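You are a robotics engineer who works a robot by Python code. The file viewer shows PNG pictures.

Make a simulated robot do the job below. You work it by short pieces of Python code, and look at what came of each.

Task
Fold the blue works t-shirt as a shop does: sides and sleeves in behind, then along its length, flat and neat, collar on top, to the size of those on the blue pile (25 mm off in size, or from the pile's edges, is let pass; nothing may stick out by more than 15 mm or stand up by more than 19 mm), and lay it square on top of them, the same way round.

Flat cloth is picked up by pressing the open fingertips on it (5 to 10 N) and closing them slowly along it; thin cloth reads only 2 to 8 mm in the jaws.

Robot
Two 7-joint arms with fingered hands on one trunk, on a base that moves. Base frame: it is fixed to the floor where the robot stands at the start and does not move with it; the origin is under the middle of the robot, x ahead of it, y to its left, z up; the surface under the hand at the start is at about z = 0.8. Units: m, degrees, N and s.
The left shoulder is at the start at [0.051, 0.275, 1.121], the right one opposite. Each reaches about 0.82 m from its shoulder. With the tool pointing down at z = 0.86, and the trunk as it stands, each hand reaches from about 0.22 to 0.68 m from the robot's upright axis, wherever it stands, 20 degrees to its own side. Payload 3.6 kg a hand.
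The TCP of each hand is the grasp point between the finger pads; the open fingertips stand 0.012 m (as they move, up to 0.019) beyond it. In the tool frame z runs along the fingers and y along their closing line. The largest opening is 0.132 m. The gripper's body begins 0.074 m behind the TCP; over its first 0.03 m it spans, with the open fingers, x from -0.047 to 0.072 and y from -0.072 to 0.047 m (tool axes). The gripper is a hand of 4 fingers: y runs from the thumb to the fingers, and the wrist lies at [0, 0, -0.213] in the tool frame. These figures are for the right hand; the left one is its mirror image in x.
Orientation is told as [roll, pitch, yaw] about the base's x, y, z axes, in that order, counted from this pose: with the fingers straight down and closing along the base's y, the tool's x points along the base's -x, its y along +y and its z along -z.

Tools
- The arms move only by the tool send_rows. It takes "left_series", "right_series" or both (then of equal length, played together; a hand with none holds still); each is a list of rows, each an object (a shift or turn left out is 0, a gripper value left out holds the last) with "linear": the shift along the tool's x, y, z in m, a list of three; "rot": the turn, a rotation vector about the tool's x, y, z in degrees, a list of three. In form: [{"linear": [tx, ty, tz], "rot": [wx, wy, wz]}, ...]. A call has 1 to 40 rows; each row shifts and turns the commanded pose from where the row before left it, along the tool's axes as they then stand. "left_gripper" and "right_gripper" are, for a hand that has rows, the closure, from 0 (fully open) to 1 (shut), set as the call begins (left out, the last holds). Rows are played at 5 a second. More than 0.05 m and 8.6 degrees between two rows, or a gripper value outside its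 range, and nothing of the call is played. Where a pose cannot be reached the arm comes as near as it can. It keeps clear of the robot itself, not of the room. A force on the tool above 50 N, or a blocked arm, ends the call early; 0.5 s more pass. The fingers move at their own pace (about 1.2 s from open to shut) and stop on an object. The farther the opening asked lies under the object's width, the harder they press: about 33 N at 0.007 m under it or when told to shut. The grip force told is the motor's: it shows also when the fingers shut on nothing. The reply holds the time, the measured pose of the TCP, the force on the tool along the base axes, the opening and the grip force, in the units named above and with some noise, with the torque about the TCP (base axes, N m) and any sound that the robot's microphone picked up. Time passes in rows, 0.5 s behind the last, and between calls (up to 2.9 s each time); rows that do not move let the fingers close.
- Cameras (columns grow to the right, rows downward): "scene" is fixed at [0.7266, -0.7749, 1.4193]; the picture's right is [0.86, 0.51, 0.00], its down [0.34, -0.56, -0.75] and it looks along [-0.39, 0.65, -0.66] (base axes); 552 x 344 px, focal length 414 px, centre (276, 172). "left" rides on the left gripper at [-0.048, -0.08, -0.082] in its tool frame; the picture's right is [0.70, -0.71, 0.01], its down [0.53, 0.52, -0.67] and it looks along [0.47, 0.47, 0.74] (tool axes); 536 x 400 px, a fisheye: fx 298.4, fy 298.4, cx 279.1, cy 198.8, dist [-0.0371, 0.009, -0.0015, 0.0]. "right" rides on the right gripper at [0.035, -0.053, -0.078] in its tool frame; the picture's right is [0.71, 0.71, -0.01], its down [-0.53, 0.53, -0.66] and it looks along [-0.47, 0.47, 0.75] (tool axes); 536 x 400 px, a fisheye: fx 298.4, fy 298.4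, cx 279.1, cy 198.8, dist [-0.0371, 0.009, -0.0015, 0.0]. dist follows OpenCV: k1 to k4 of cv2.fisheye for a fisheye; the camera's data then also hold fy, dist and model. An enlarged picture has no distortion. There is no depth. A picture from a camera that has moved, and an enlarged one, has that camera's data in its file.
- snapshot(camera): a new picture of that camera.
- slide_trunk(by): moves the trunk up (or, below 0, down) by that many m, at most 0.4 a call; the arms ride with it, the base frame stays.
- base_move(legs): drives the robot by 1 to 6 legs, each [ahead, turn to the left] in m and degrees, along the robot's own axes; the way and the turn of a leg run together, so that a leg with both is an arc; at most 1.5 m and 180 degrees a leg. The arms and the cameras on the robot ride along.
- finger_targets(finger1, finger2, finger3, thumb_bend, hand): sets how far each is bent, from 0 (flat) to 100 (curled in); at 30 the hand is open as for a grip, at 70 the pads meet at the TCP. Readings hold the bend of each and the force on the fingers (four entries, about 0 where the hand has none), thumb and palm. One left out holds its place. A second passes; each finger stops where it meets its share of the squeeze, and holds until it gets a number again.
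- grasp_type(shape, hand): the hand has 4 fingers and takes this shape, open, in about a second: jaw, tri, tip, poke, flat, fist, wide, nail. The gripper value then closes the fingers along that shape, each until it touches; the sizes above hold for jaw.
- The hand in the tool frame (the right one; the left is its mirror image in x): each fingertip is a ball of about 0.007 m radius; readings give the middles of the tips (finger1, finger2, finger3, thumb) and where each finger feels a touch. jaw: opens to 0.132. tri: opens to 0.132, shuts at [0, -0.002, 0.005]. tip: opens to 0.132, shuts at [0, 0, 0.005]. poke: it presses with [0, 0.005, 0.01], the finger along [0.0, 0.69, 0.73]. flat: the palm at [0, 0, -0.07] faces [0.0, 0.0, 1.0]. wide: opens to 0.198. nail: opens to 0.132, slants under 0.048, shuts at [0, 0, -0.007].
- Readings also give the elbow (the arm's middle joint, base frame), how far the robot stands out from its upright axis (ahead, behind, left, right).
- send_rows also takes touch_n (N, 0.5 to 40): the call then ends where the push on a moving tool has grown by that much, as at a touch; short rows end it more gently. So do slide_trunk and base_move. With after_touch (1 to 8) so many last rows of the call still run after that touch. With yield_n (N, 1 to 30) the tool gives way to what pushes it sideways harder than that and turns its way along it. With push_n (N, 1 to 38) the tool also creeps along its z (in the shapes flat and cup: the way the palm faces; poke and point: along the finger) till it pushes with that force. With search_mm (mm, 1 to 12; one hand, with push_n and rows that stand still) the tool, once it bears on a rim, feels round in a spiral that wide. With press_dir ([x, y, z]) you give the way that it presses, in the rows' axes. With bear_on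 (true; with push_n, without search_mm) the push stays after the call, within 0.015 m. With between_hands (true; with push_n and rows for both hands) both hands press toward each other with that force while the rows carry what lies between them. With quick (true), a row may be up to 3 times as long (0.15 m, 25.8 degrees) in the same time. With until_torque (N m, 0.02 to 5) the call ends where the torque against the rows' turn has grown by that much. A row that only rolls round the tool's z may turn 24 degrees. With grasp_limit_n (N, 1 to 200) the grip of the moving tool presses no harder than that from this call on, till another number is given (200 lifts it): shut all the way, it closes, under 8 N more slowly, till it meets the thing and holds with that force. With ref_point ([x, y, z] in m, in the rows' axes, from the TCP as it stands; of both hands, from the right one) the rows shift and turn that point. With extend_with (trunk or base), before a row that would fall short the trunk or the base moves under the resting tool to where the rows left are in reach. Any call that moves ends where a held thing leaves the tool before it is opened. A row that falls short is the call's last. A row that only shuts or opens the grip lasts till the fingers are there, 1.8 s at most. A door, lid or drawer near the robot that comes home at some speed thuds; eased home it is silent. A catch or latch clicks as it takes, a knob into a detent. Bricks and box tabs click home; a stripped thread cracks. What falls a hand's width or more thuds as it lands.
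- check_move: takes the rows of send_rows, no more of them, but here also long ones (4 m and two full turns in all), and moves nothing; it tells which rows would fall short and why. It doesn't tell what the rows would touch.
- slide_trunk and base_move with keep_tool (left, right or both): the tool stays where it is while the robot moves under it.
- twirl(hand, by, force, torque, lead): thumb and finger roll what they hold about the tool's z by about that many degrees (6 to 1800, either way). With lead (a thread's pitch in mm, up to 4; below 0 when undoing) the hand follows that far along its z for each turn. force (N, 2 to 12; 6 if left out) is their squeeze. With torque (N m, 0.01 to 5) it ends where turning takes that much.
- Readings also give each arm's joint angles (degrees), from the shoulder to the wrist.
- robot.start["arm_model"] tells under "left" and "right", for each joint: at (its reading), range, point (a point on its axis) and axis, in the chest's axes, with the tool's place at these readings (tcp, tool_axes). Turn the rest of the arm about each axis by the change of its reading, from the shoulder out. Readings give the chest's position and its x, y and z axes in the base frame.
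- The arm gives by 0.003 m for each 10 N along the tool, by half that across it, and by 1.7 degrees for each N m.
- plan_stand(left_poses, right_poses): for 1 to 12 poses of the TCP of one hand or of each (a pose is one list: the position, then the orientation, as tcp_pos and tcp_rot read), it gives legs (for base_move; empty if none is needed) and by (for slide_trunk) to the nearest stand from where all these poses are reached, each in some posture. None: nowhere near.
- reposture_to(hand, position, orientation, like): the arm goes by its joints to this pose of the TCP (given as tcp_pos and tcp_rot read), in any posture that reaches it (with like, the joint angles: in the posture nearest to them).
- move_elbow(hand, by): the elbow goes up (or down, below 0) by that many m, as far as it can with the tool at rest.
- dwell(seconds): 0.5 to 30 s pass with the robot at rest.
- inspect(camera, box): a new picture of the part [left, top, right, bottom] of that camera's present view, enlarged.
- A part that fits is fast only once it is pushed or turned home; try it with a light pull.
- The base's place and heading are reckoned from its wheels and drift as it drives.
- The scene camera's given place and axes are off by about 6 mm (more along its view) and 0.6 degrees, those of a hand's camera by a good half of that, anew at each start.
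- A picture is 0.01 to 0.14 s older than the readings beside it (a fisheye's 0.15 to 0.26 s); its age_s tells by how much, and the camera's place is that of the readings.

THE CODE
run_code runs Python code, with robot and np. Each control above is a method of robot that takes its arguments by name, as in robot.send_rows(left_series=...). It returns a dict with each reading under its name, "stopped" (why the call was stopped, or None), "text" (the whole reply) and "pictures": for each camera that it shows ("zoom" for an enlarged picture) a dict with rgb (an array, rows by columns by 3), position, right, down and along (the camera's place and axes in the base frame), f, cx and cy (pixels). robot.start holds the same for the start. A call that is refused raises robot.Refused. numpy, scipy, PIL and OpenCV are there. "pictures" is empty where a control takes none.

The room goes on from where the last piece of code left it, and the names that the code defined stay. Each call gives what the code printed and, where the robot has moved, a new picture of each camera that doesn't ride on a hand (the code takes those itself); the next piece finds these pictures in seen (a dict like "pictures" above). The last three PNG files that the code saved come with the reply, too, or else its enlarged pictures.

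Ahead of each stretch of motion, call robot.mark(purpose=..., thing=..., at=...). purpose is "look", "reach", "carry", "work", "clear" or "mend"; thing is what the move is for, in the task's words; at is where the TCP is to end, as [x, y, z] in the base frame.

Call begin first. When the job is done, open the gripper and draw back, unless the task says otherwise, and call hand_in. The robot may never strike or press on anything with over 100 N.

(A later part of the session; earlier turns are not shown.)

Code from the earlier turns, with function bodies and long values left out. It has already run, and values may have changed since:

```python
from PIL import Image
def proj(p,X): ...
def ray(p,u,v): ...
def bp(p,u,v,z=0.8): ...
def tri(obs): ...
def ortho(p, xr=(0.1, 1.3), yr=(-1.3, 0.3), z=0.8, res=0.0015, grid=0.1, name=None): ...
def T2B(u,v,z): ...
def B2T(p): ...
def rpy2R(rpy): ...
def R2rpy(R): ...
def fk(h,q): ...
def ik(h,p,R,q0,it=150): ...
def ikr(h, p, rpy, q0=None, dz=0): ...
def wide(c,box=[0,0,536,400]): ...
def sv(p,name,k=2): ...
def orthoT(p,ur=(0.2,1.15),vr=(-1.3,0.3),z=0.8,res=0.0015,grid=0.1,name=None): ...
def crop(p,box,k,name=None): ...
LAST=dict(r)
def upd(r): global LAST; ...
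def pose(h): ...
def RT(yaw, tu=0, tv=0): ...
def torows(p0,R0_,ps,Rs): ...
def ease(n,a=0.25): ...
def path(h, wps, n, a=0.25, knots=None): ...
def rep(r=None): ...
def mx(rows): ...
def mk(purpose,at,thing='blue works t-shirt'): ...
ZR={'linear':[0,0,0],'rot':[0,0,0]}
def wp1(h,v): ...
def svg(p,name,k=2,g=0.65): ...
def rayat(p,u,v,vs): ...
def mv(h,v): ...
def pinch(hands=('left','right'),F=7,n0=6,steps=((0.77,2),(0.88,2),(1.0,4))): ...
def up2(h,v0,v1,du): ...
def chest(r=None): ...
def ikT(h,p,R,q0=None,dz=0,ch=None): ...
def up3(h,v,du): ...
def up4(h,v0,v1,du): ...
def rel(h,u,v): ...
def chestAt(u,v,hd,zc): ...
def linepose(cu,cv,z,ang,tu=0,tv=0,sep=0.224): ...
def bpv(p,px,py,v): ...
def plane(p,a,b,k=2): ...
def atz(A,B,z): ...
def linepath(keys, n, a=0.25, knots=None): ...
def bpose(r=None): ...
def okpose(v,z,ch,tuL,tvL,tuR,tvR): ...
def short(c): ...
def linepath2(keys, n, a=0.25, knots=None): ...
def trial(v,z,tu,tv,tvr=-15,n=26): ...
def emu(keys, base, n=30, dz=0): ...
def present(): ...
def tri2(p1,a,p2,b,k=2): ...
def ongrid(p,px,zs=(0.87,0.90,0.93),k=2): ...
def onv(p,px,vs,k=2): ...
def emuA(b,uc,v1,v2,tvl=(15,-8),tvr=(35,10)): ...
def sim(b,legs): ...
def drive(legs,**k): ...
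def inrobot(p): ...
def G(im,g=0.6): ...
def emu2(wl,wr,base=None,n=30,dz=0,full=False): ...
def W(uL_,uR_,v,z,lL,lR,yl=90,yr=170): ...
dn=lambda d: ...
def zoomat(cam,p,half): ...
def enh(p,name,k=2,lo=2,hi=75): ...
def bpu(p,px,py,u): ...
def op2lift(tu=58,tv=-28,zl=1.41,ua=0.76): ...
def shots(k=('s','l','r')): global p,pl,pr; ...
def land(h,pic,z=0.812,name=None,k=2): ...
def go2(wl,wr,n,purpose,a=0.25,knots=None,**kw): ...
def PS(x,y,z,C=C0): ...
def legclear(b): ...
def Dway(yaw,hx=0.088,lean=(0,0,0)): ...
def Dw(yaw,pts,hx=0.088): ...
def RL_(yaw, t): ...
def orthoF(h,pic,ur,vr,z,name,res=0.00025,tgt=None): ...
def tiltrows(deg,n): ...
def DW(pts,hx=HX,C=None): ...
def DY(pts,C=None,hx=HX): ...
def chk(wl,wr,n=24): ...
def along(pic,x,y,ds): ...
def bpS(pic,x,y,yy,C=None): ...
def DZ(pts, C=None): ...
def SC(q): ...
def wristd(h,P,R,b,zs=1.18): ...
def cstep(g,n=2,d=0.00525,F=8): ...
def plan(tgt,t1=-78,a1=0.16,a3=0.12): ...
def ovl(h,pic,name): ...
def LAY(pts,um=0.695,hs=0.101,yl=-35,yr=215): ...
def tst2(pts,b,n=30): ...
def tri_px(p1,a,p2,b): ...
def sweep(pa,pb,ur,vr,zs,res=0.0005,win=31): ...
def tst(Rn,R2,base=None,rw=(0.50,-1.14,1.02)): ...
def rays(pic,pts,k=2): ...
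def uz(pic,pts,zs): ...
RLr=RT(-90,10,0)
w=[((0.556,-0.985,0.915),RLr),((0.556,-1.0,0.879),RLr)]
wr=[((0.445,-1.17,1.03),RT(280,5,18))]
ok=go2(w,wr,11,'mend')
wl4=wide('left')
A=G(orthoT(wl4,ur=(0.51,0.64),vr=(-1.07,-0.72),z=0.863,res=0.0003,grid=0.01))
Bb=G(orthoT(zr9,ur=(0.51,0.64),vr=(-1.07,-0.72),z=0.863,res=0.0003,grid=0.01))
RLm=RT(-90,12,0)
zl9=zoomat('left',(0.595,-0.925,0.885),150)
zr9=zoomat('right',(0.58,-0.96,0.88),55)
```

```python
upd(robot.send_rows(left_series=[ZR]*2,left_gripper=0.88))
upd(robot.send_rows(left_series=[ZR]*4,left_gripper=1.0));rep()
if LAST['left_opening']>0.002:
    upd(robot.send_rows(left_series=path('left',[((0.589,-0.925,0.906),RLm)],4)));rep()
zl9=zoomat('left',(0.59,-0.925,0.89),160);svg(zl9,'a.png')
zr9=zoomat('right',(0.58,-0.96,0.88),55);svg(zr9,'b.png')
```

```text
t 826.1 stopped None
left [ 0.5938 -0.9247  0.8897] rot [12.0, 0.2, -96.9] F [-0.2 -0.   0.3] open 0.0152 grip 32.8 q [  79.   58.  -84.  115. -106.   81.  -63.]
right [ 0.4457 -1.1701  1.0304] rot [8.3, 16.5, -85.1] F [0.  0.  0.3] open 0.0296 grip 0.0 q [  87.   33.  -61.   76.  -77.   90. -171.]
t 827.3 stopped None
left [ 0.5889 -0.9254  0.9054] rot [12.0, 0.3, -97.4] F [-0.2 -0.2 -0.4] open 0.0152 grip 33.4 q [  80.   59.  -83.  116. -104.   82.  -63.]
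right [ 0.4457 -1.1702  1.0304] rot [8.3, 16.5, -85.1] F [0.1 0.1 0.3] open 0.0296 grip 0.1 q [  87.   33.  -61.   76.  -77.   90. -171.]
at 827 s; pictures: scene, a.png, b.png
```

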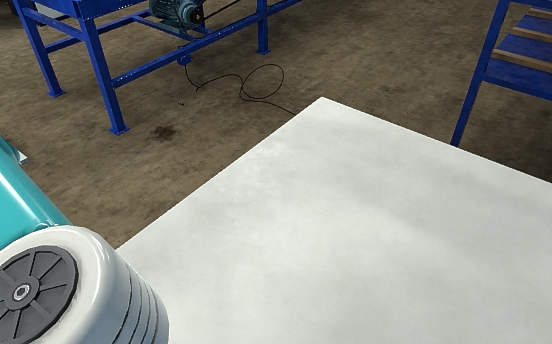

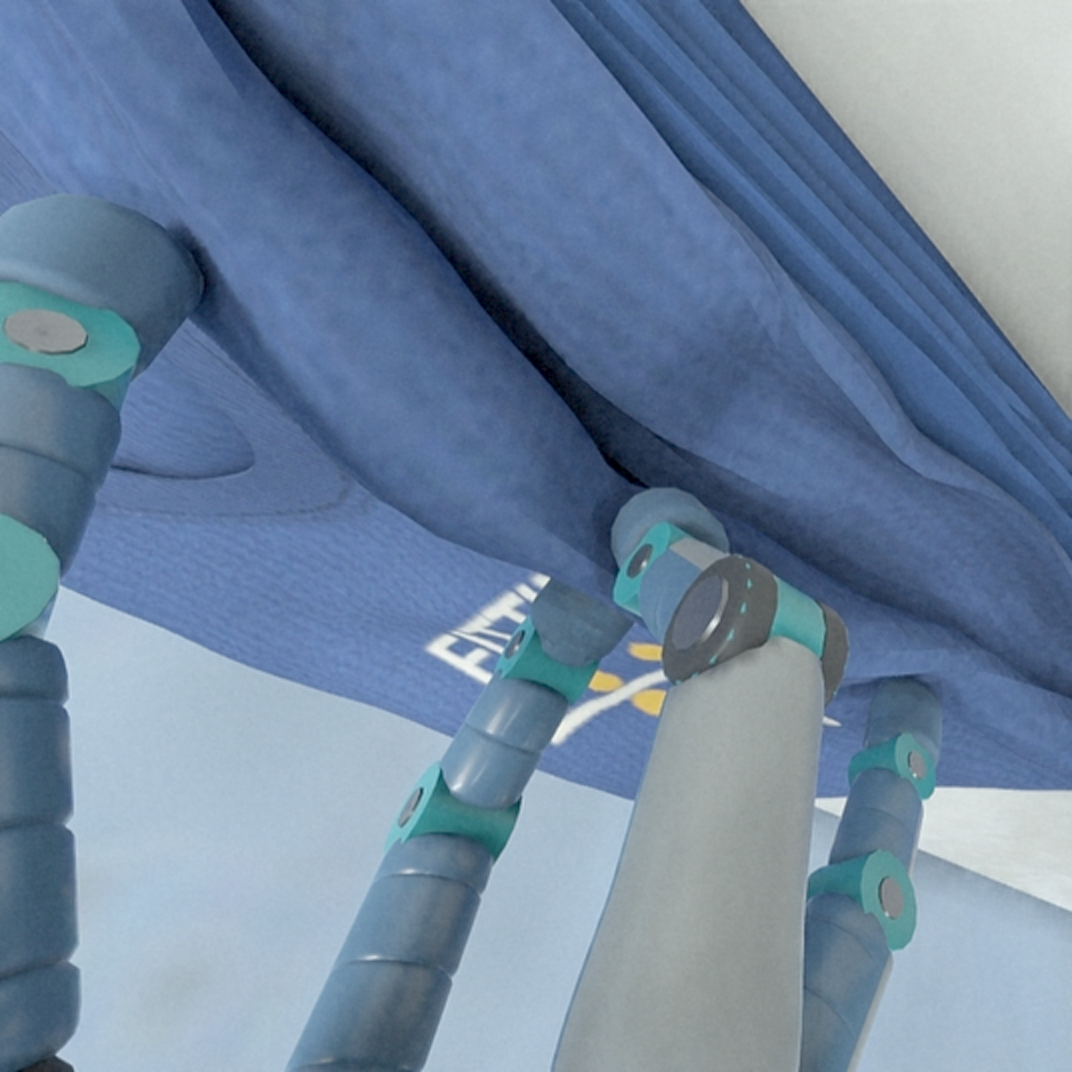

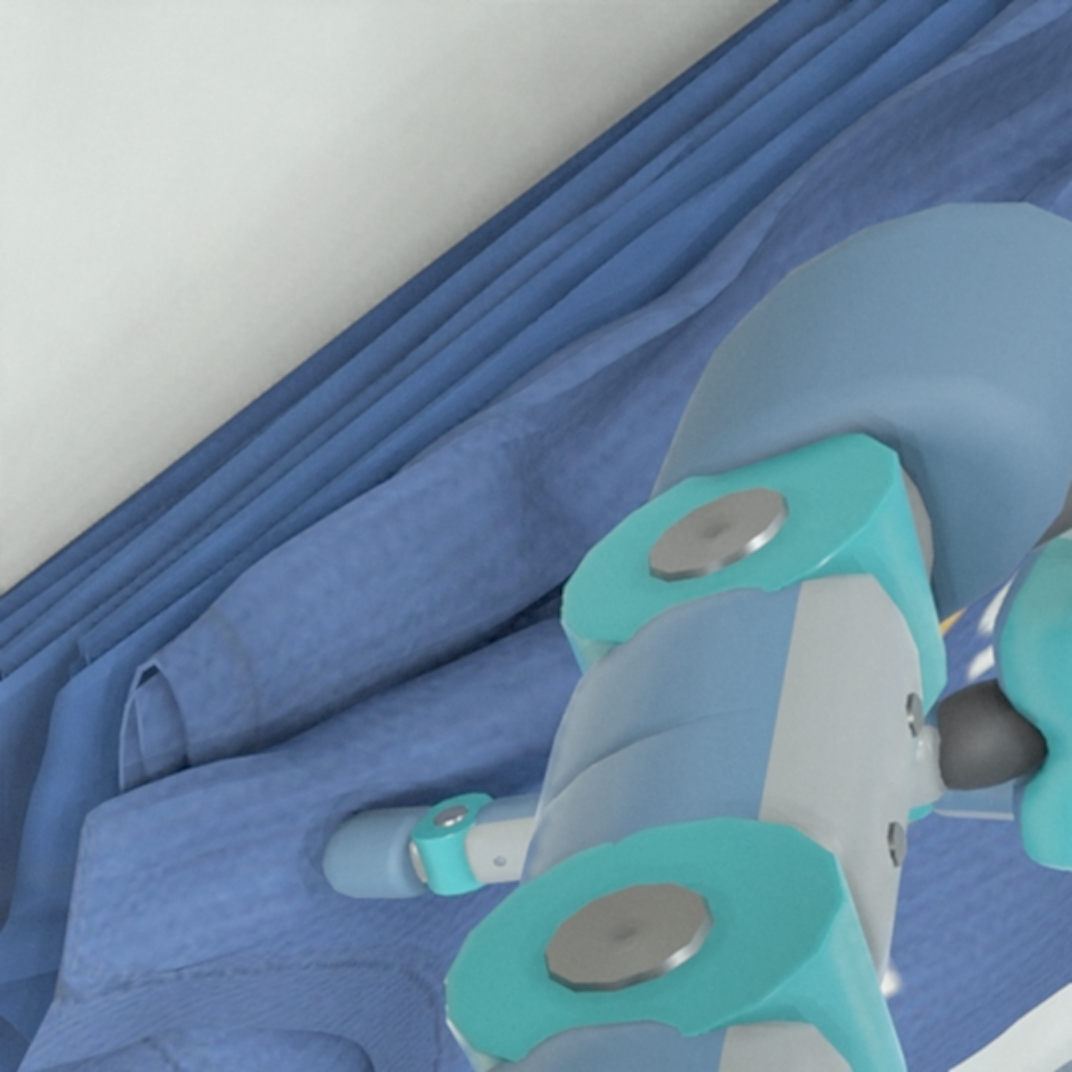

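```python
robot.mark(purpose='mend',thing='blue works t-shirt',at=list(T2B(0.562,-0.925,0.895)))
upd(robot.send_rows(left_series=path('left',[((0.575,-0.925,0.909),RLm),((0.561,-0.925,0.902),RLm)],7)));rep()
zl9=zoomat('left',(0.575,-0.925,0.885),170);svg(zl9,'a.png')
zr9=zoomat('right',(0.62,-0.96,0.88),95);svg(zr9,'b.png')
wl4=wide('left');svg(wl4,'l.png')
```

```text
t 829.1 stopped None
left [ 0.5604 -0.925   0.9021] rot [11.8, -0.4, -97.4] F [ 0.3 -0.1 -0.2] open 0.0152 grip 32.5 q [  80.   57.  -83.  120. -105.   83.  -57.]
right [ 0.4458 -1.1702  1.0303] rot [8.3, 16.5, -85.1] F [0.1 0.  0.2] open 0.0296 grip 0.1 q [  87.   33.  -61.   76.  -77.   90. -171.]
at 829 s; pictures: scene, a.png, b.png, l.png
```

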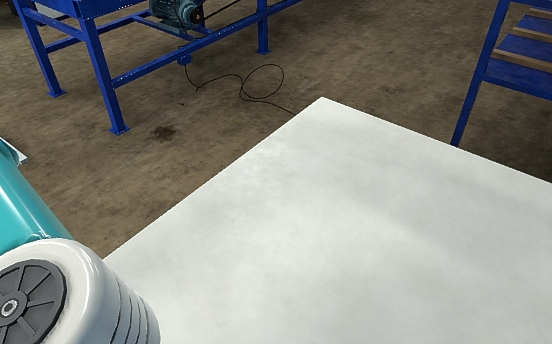

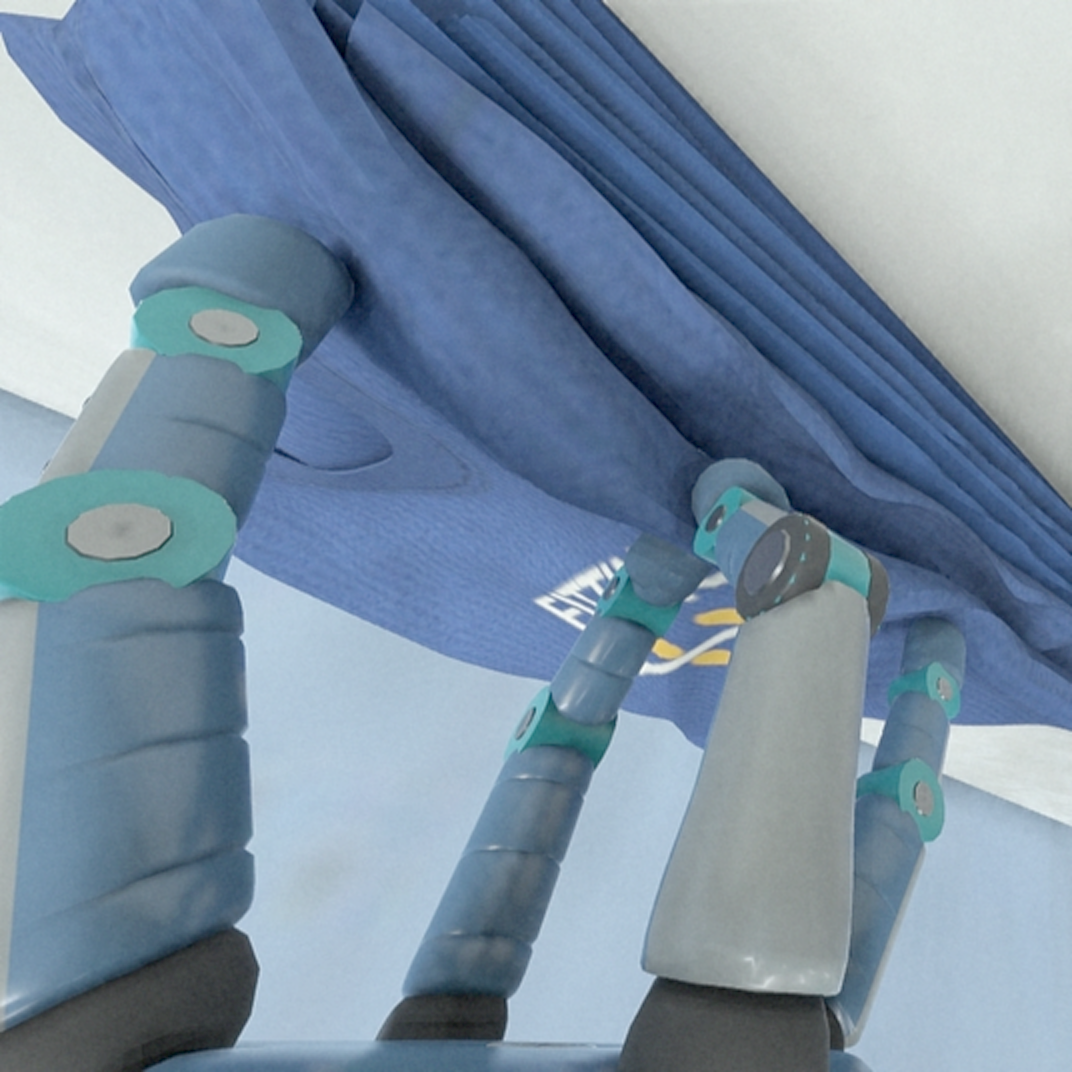

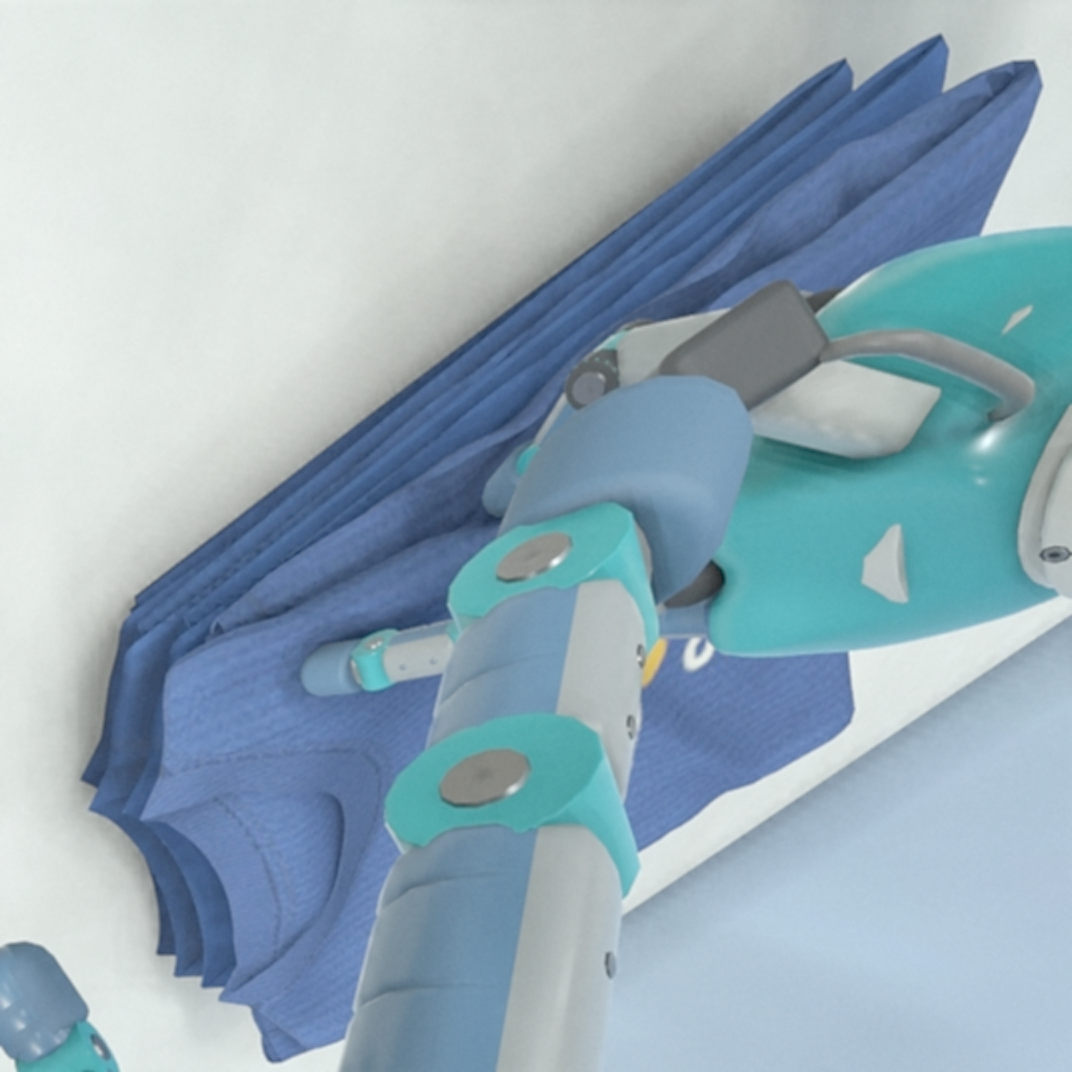

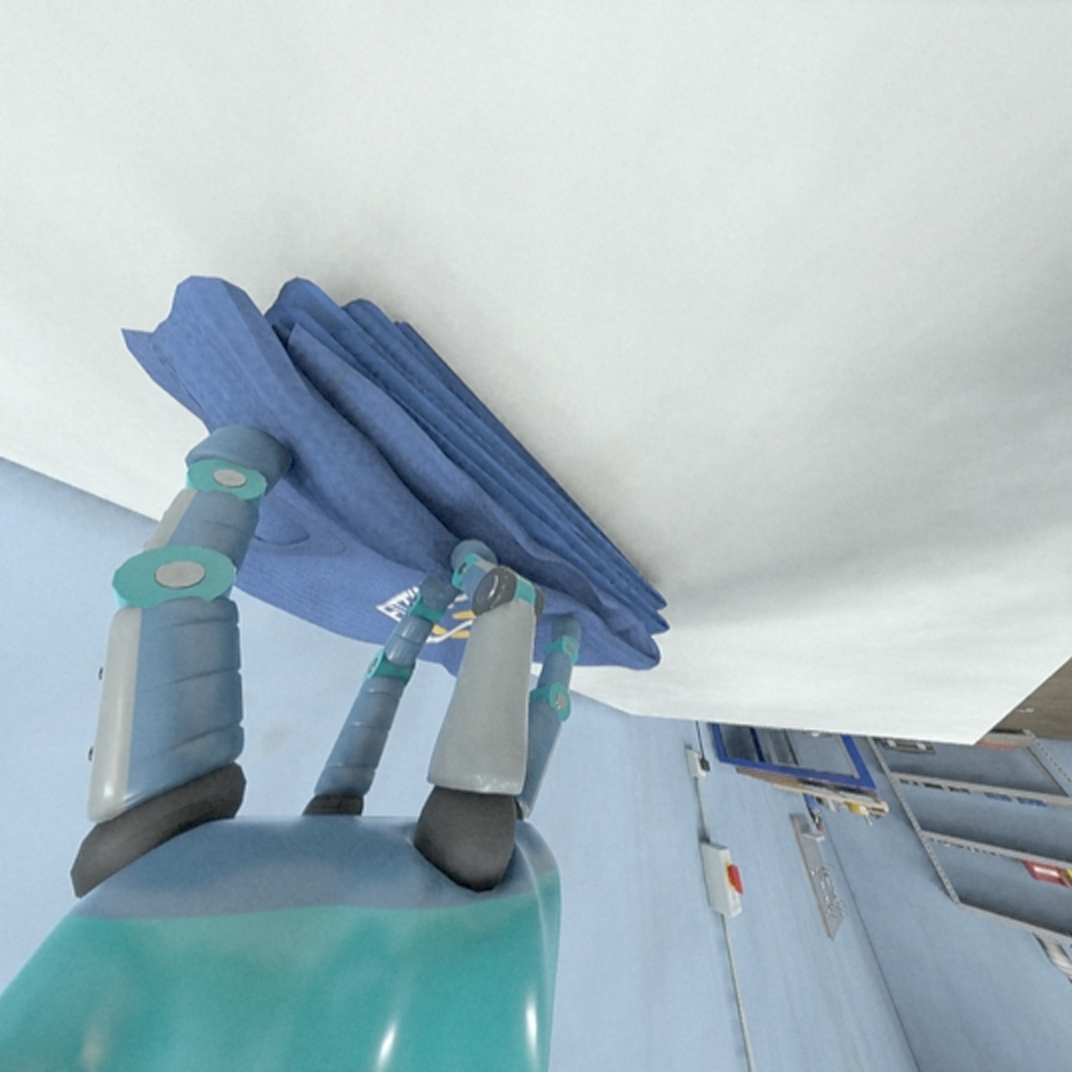

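```python
upd(robot.send_rows(left_series=path('left',[((0.559,-0.925,0.893),RT(-90,7,0))],4)))
wl=[((0.551,-0.925,0.893),RT(-90,2,0)),((0.536,-0.925,0.895),RT(-90,-2,0)),((0.535,-0.915,0.945),RT(-90,2,0))]
ser=path('left',wl,14,a=0.15,knots=[0,0.3,0.6,1])
upd(robot.send_rows(left_series=ser,left_gripper=0.76));rep()
zl9=zoomat('left',(0.575,-0.90,0.885),170);svg(zl9,'a.png')
zr9=zoomat('right',(0.62,-0.96,0.88),95);svg(zr9,'b.png')
wl4=wide('left')
A=G(orthoT(wl4,ur=(0.51,0.64),vr=(-1.07,-0.70),z=0.863,res=0.0003,grid=0.01));Bb=G(orthoT(wl4,ur=(0.51,0.64),vr=(-1.07,-0.70),z=0.883,res=0.0003,grid=0.01))
Image.fromarray(np.vstack([A,Bb])).save('o.png');print(B2T(np.array(zl9['position'])))
```

```text
t 834.1 stopped None
left [ 0.536  -0.915   0.9457] rot [1.9, -0.1, -97.4] F [-0.8 -0.2 -0.2] open 0.0312 grip 0.0 q [ 82.  61. -78. 121. -90.  82. -62.]
right [ 0.4457 -1.1701  1.0302] rot [8.3, 16.5, -85.1] F [-0.   0.1  0. ] open 0.0296 grip 0.0 q [  87.   33.  -61.   76.  -77.   90. -171.]
[ 0.44209672 -0.95673473  1.0221    ]
at 834 s; pictures: scene, a.png, b.png, o.png
```

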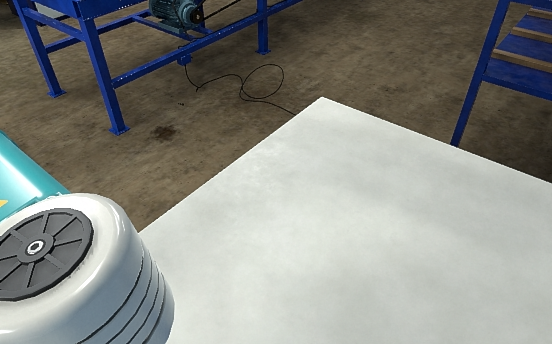

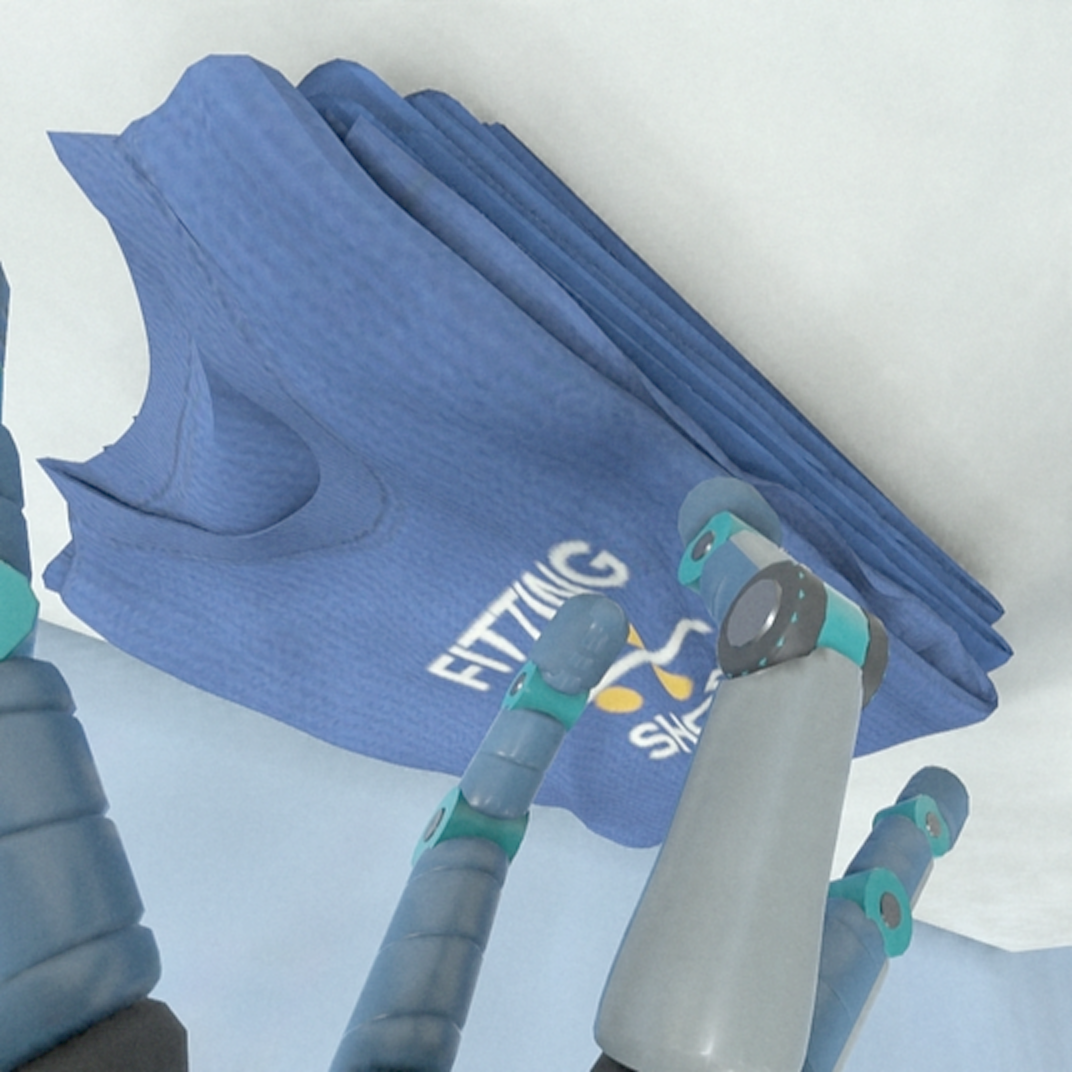

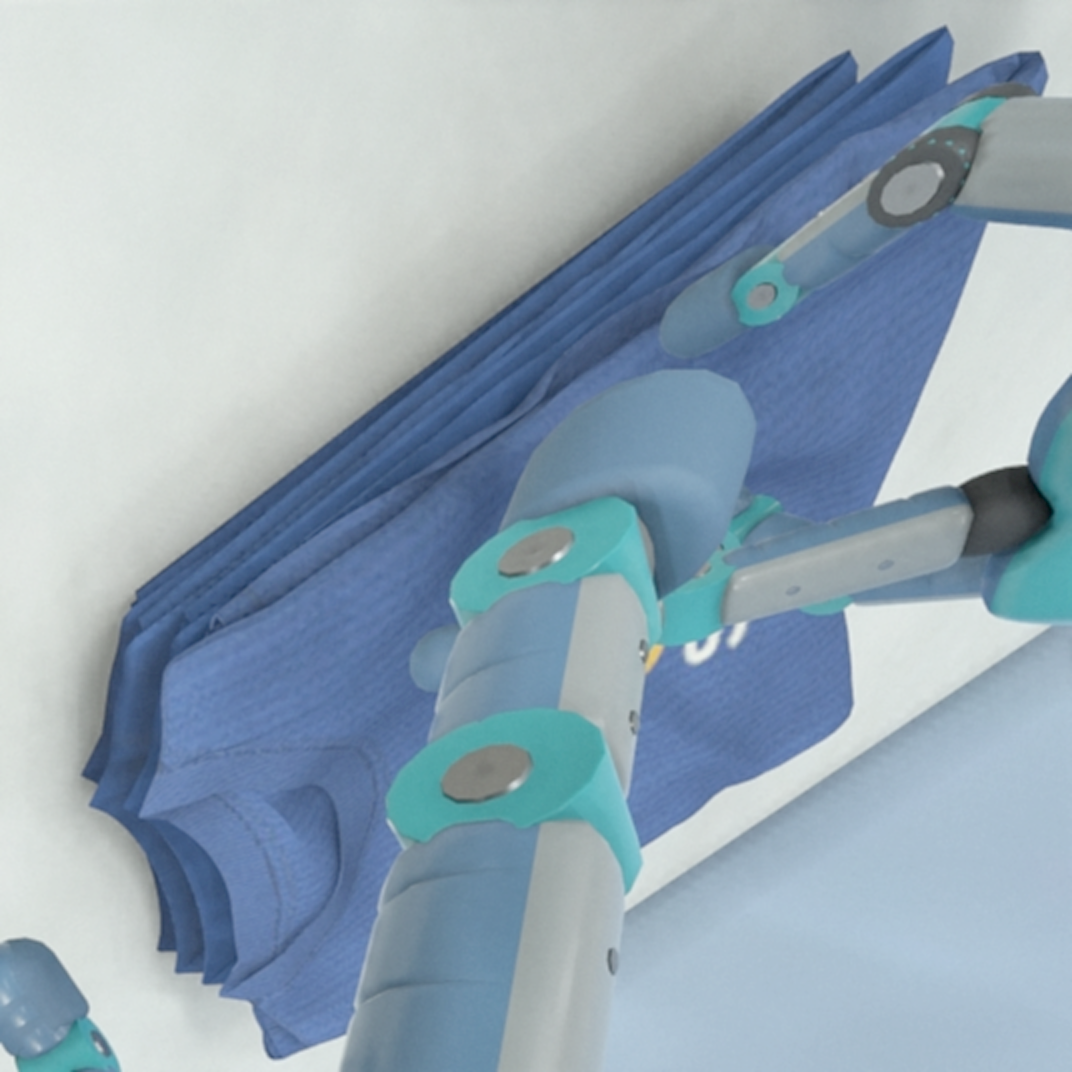

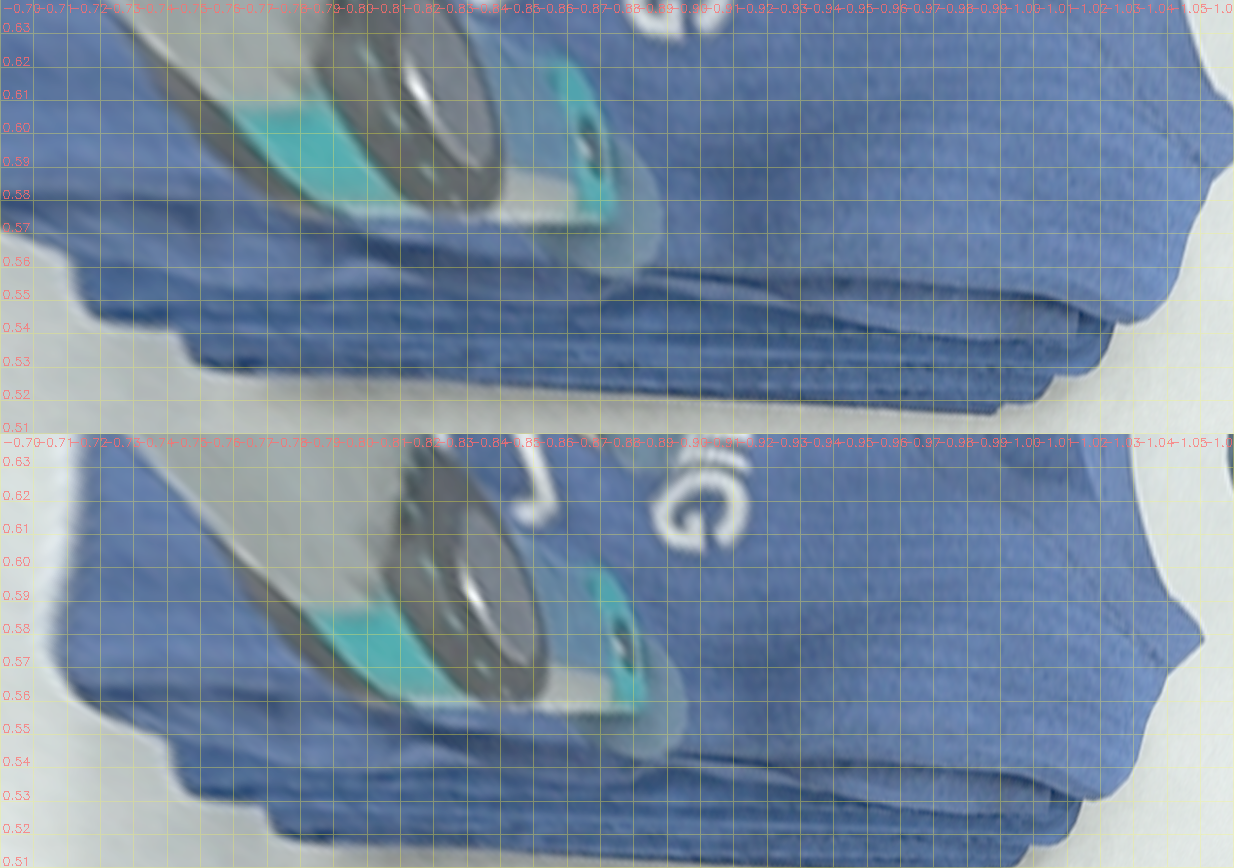

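```python
ok=go2([((0.62,-0.91,1.02),RT(-90,0,0)),((0.80,-0.90,1.06),RT(-90,0,0))],None,14,'mend')
wl5=wide('left');svg(wl5,'l.png')
zl9=zoomat('left',(0.70,-0.87,0.885),199);svg(zl9,'a.png')
A=G(orthoT(wl5,ur=(0.50,0.88),vr=(-1.10,-0.66),z=0.883,res=0.0004,grid=0.02))
Image.fromarray(A).save('o.png');print(B2T(np.array(wl5['position'])),B2T(np.array(LAST['left_elbow'])))
```

```text
14 [(0.029, 0.5)] OK
t 837.2 stopped None
left [ 0.8001 -0.8983  1.0586] rot [0.2, 0.3, -97.1] F [-0.4 -0.5 -0.2] open 0.0312 grip 0.1 q [  90.   60.  -73.   59.  -83.   98. -120.]
right [ 0.4457 -1.1701  1.0304] rot [8.3, 16.5, -85.1] F [ 0.1 -0.1  0.4] open 0.0296 grip 0.2 q [  87.   33.  -61.   76.  -77.   90. -171.]
[ 0.70918257 -0.93902031  1.1318    ] [ 0.63254261 -0.66506563  1.232     ]
at 837 s; pictures: scene, l.png, a.png, o.png
```

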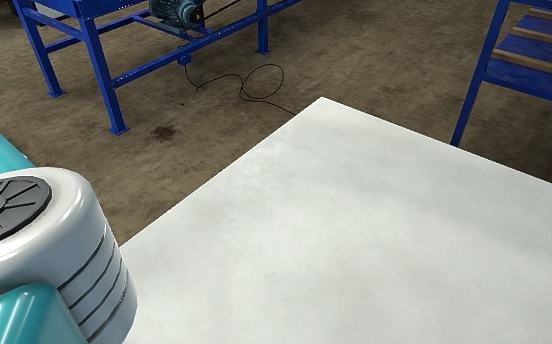

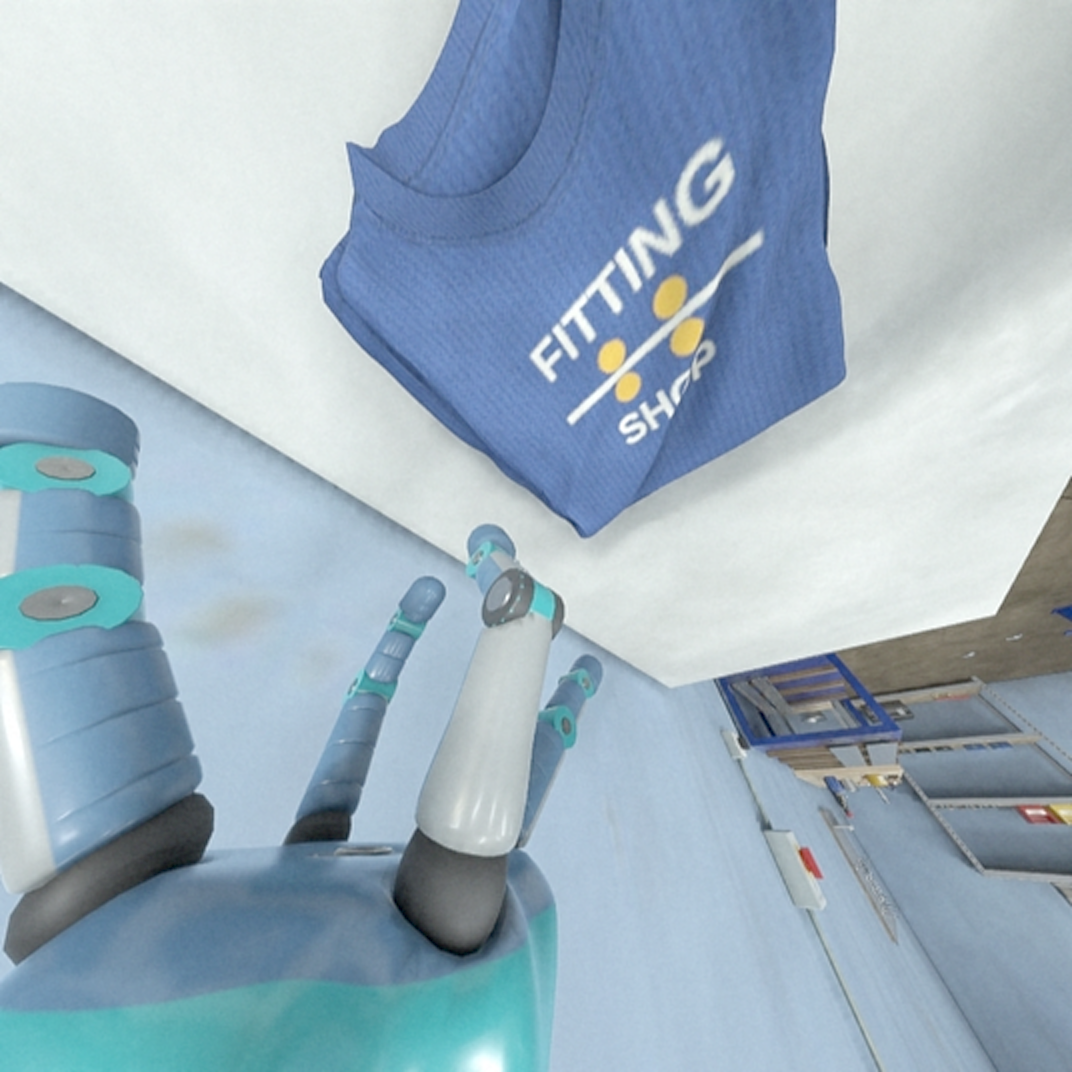

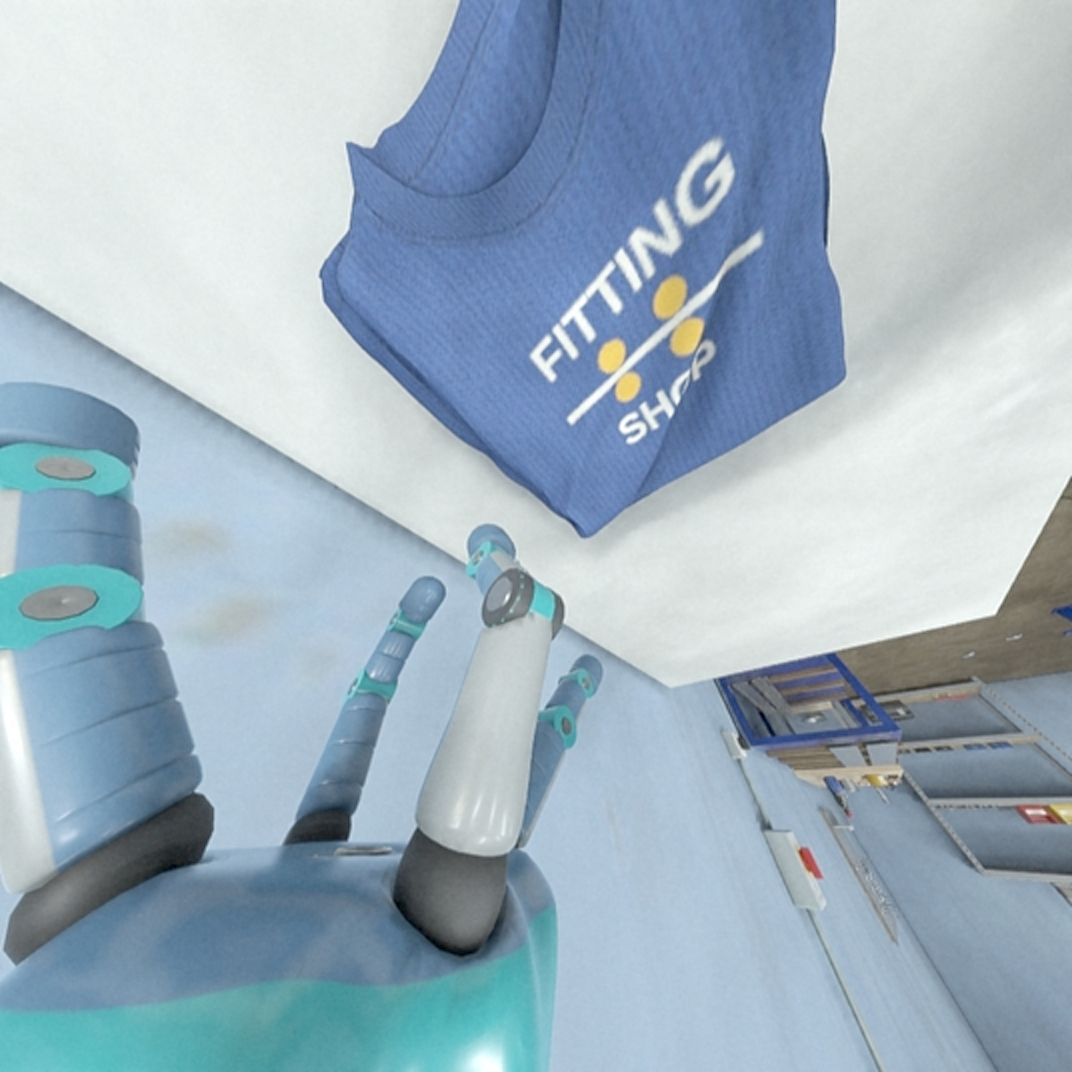

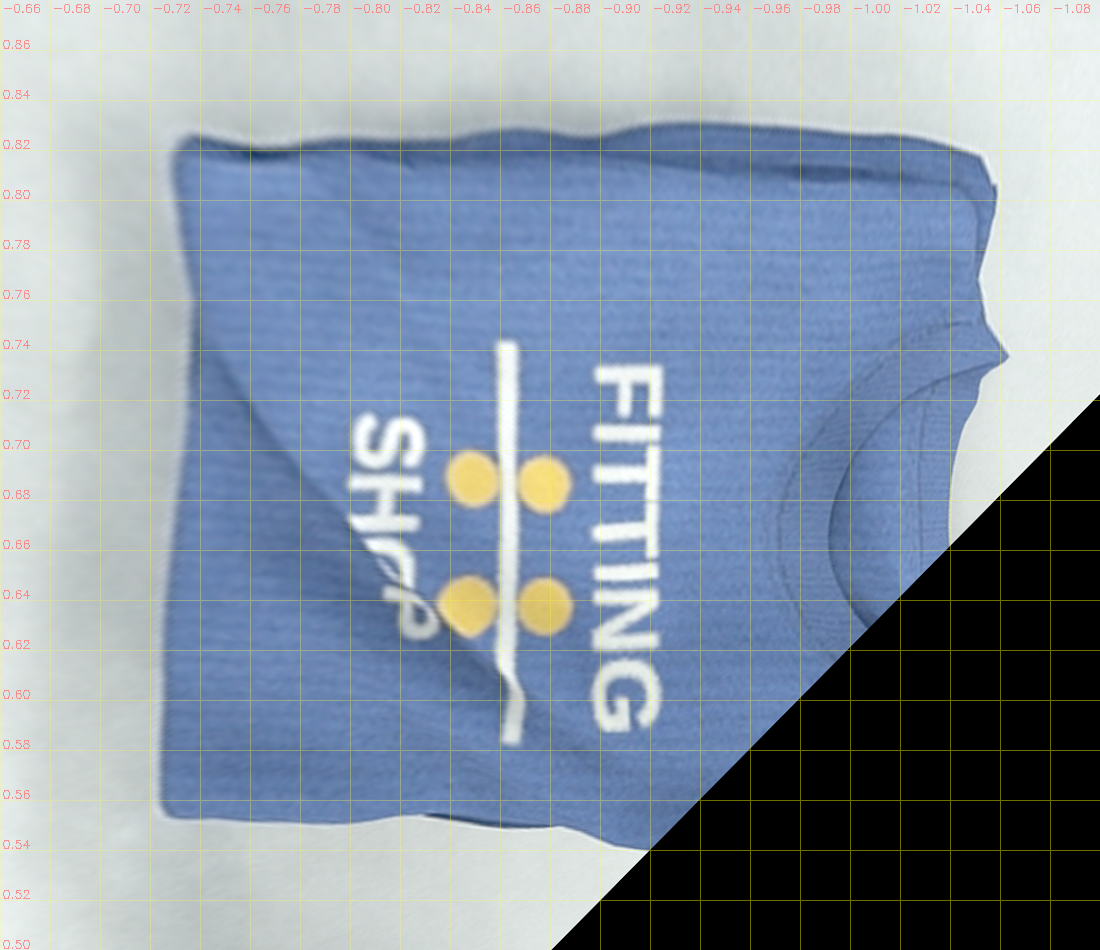

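```python
robot.mark(purpose='mend',thing='blue works t-shirt',at=list(T2B(0.803,-0.955,0.93)))
drive([[0.07,0]])
RLf=RT(90,-6,0)
ok=go2([((0.83,-0.95,1.0),RT(0,-3,0)),((0.805,-0.955,0.93),RLf)],None,24,'mend',a=0.12,knots=[0,0.5,1])
if ok:
    zl1=zoomat('left',(0.81,-0.95,0.88),160);svg(zl1,'a.png')
    wl6=wide('left')
    A=G(orthoT(wl6,ur=(0.76,0.87),vr=(-1.07,-0.72),z=0.862,res=0.0003,grid=0.01));Bb=G(orthoT(wl6,ur=(0.76,0.87),vr=(-1.07,-0.72),z=0.883,res=0.0003,grid=0.01))
    Image.fromarray(np.vstack([A,Bb])).save('o.png');print(B2T(np.array(zl1['position'])))
```

```text
838.7 None (np.float64(0.1553), np.float64(-0.8599), np.float64(-41.6)) 0.0312 0.0296
25 [(0.007, 8.2)] OK
t 843.9 stopped None
left [ 0.8043 -0.9551  0.9294] rot [7.0, -0.2, 82.7] F [-0.2  1.2 -0.1] open 0.0312 grip 0.0 q [ 80.  58. -81.  68. -76.  84.  65.]
right [ 0.4967 -1.2157  1.0305] rot [8.3, 16.5, -85.1] F [ 0.1 -0.3  0.3] open 0.0296 grip 0.0 q [  87.   33.  -61.   76.  -77.   90. -171.]
[ 0.9039587 -0.9138096  0.9938   ]
at 844 s; pictures: scene, a.png, o.png
```

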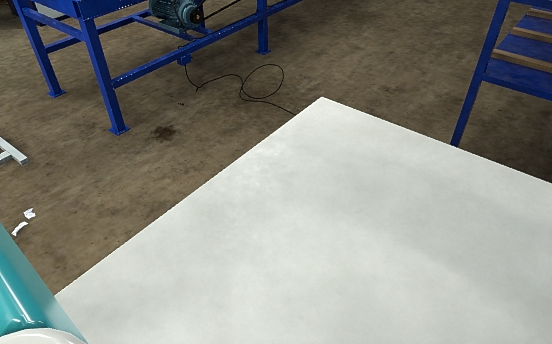

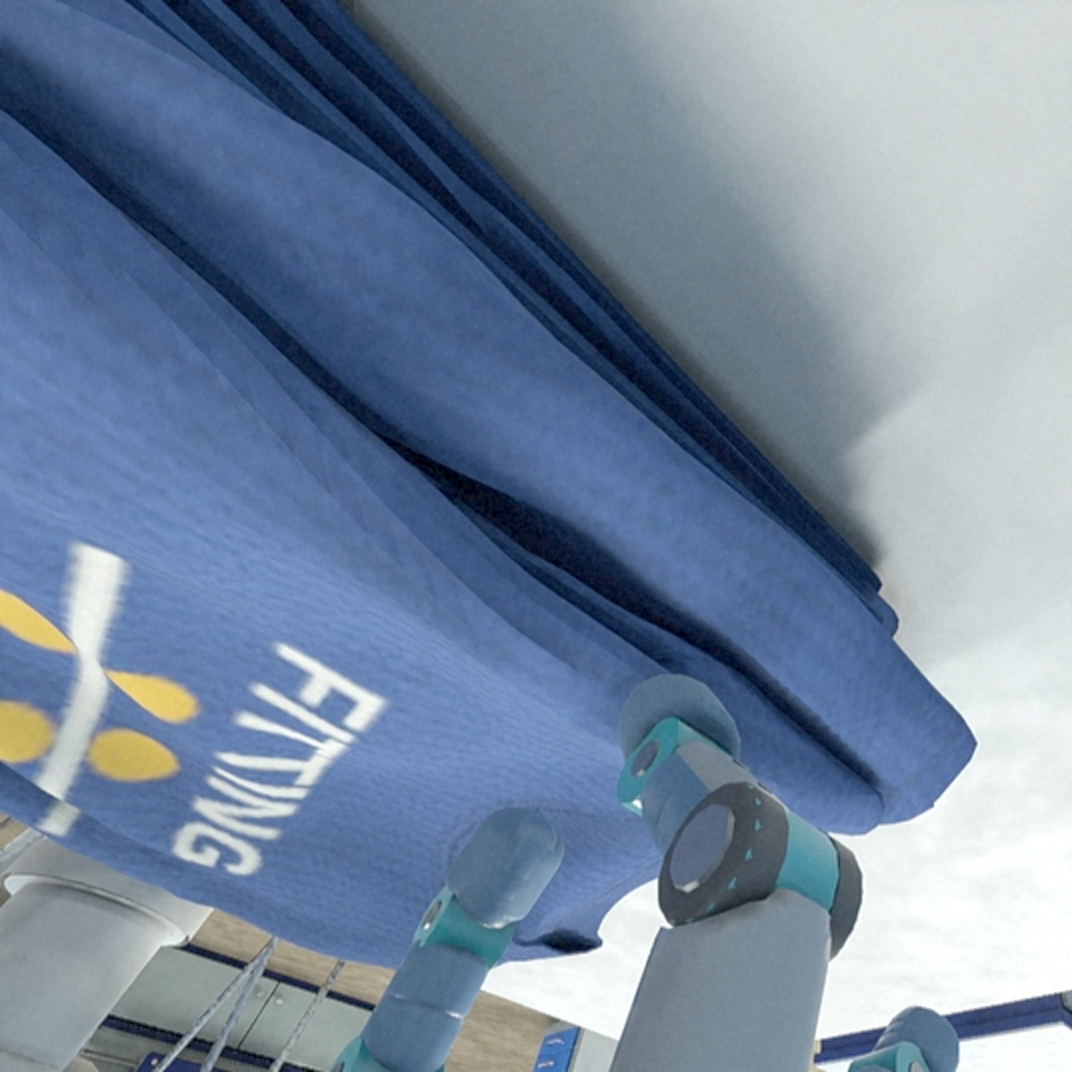

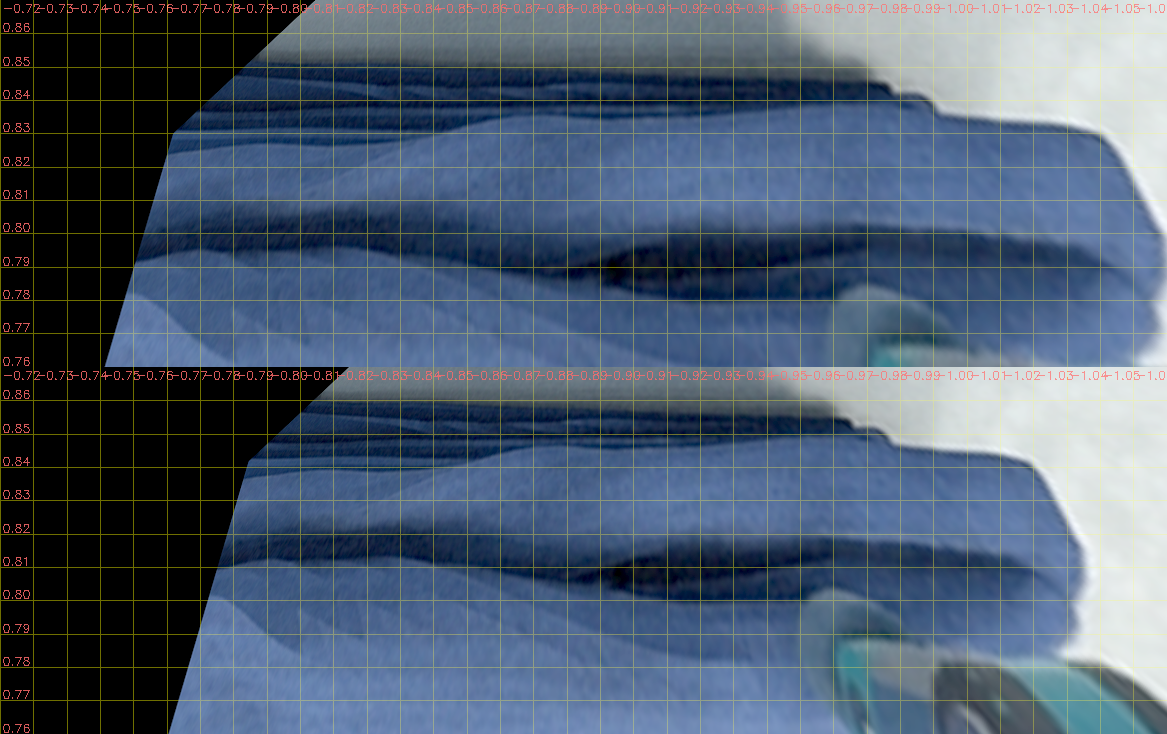

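```python
RLr=RT(90,-10,0)
robot.mark(purpose='mend',thing='blue works t-shirt',at=list(T2B(0.798,-0.94,0.874)))
upd(robot.send_rows(left_series=path('left',[((0.828,-0.942,0.908),RLr),((0.822,-0.94,0.879),RLr)],9),left_gripper=1.0));rep()
upd(robot.send_rows(left_series=[{'linear':[0,0,0.003],'rot':[0,0,0]}]*5,touch_n=3));rep()
zl2=zoomat('left',(0.82,-0.94,0.87),160);svg(zl2,'a.png')
```

```text
t 846.2 stopped None
left [ 0.8228 -0.9397  0.8791] rot [10.0, -0.2, 82.6] F [0.2 0.4 0. ] open 0.0 grip 33.1 q [ 75.  55. -81.  58. -75.  82.  57.]
right [ 0.4967 -1.2159  1.0304] rot [8.3, 16.5, -85.1] F [0.1 0.  0.3] open 0.0296 grip 0.0 q [  87.   33.  -61.   76.  -77.   90. -171.]
t 848.0 stopped stopped in row 5 (left hand): the force on the tool changed by as much as was asked; the commanded pose now lies on the row's line, as far along as the tool got
left [ 0.821  -0.9401  0.8717] rot [9.9, -0.1, 82.6] F [0.2 0.  1.1] open 0.0 grip 32.9 q [ 74.  55. -81.  58. -76.  81.  57.]
right [ 0.4965 -1.2158  1.0305] rot [8.3, 16.5, -85.1] F [ 0.1 -0.1  0.4] open 0.0296 grip 0.2 q [  87.   33.  -61.   76.  -77.   90. -171.]
at 848 s; pictures: scene, a.png
```

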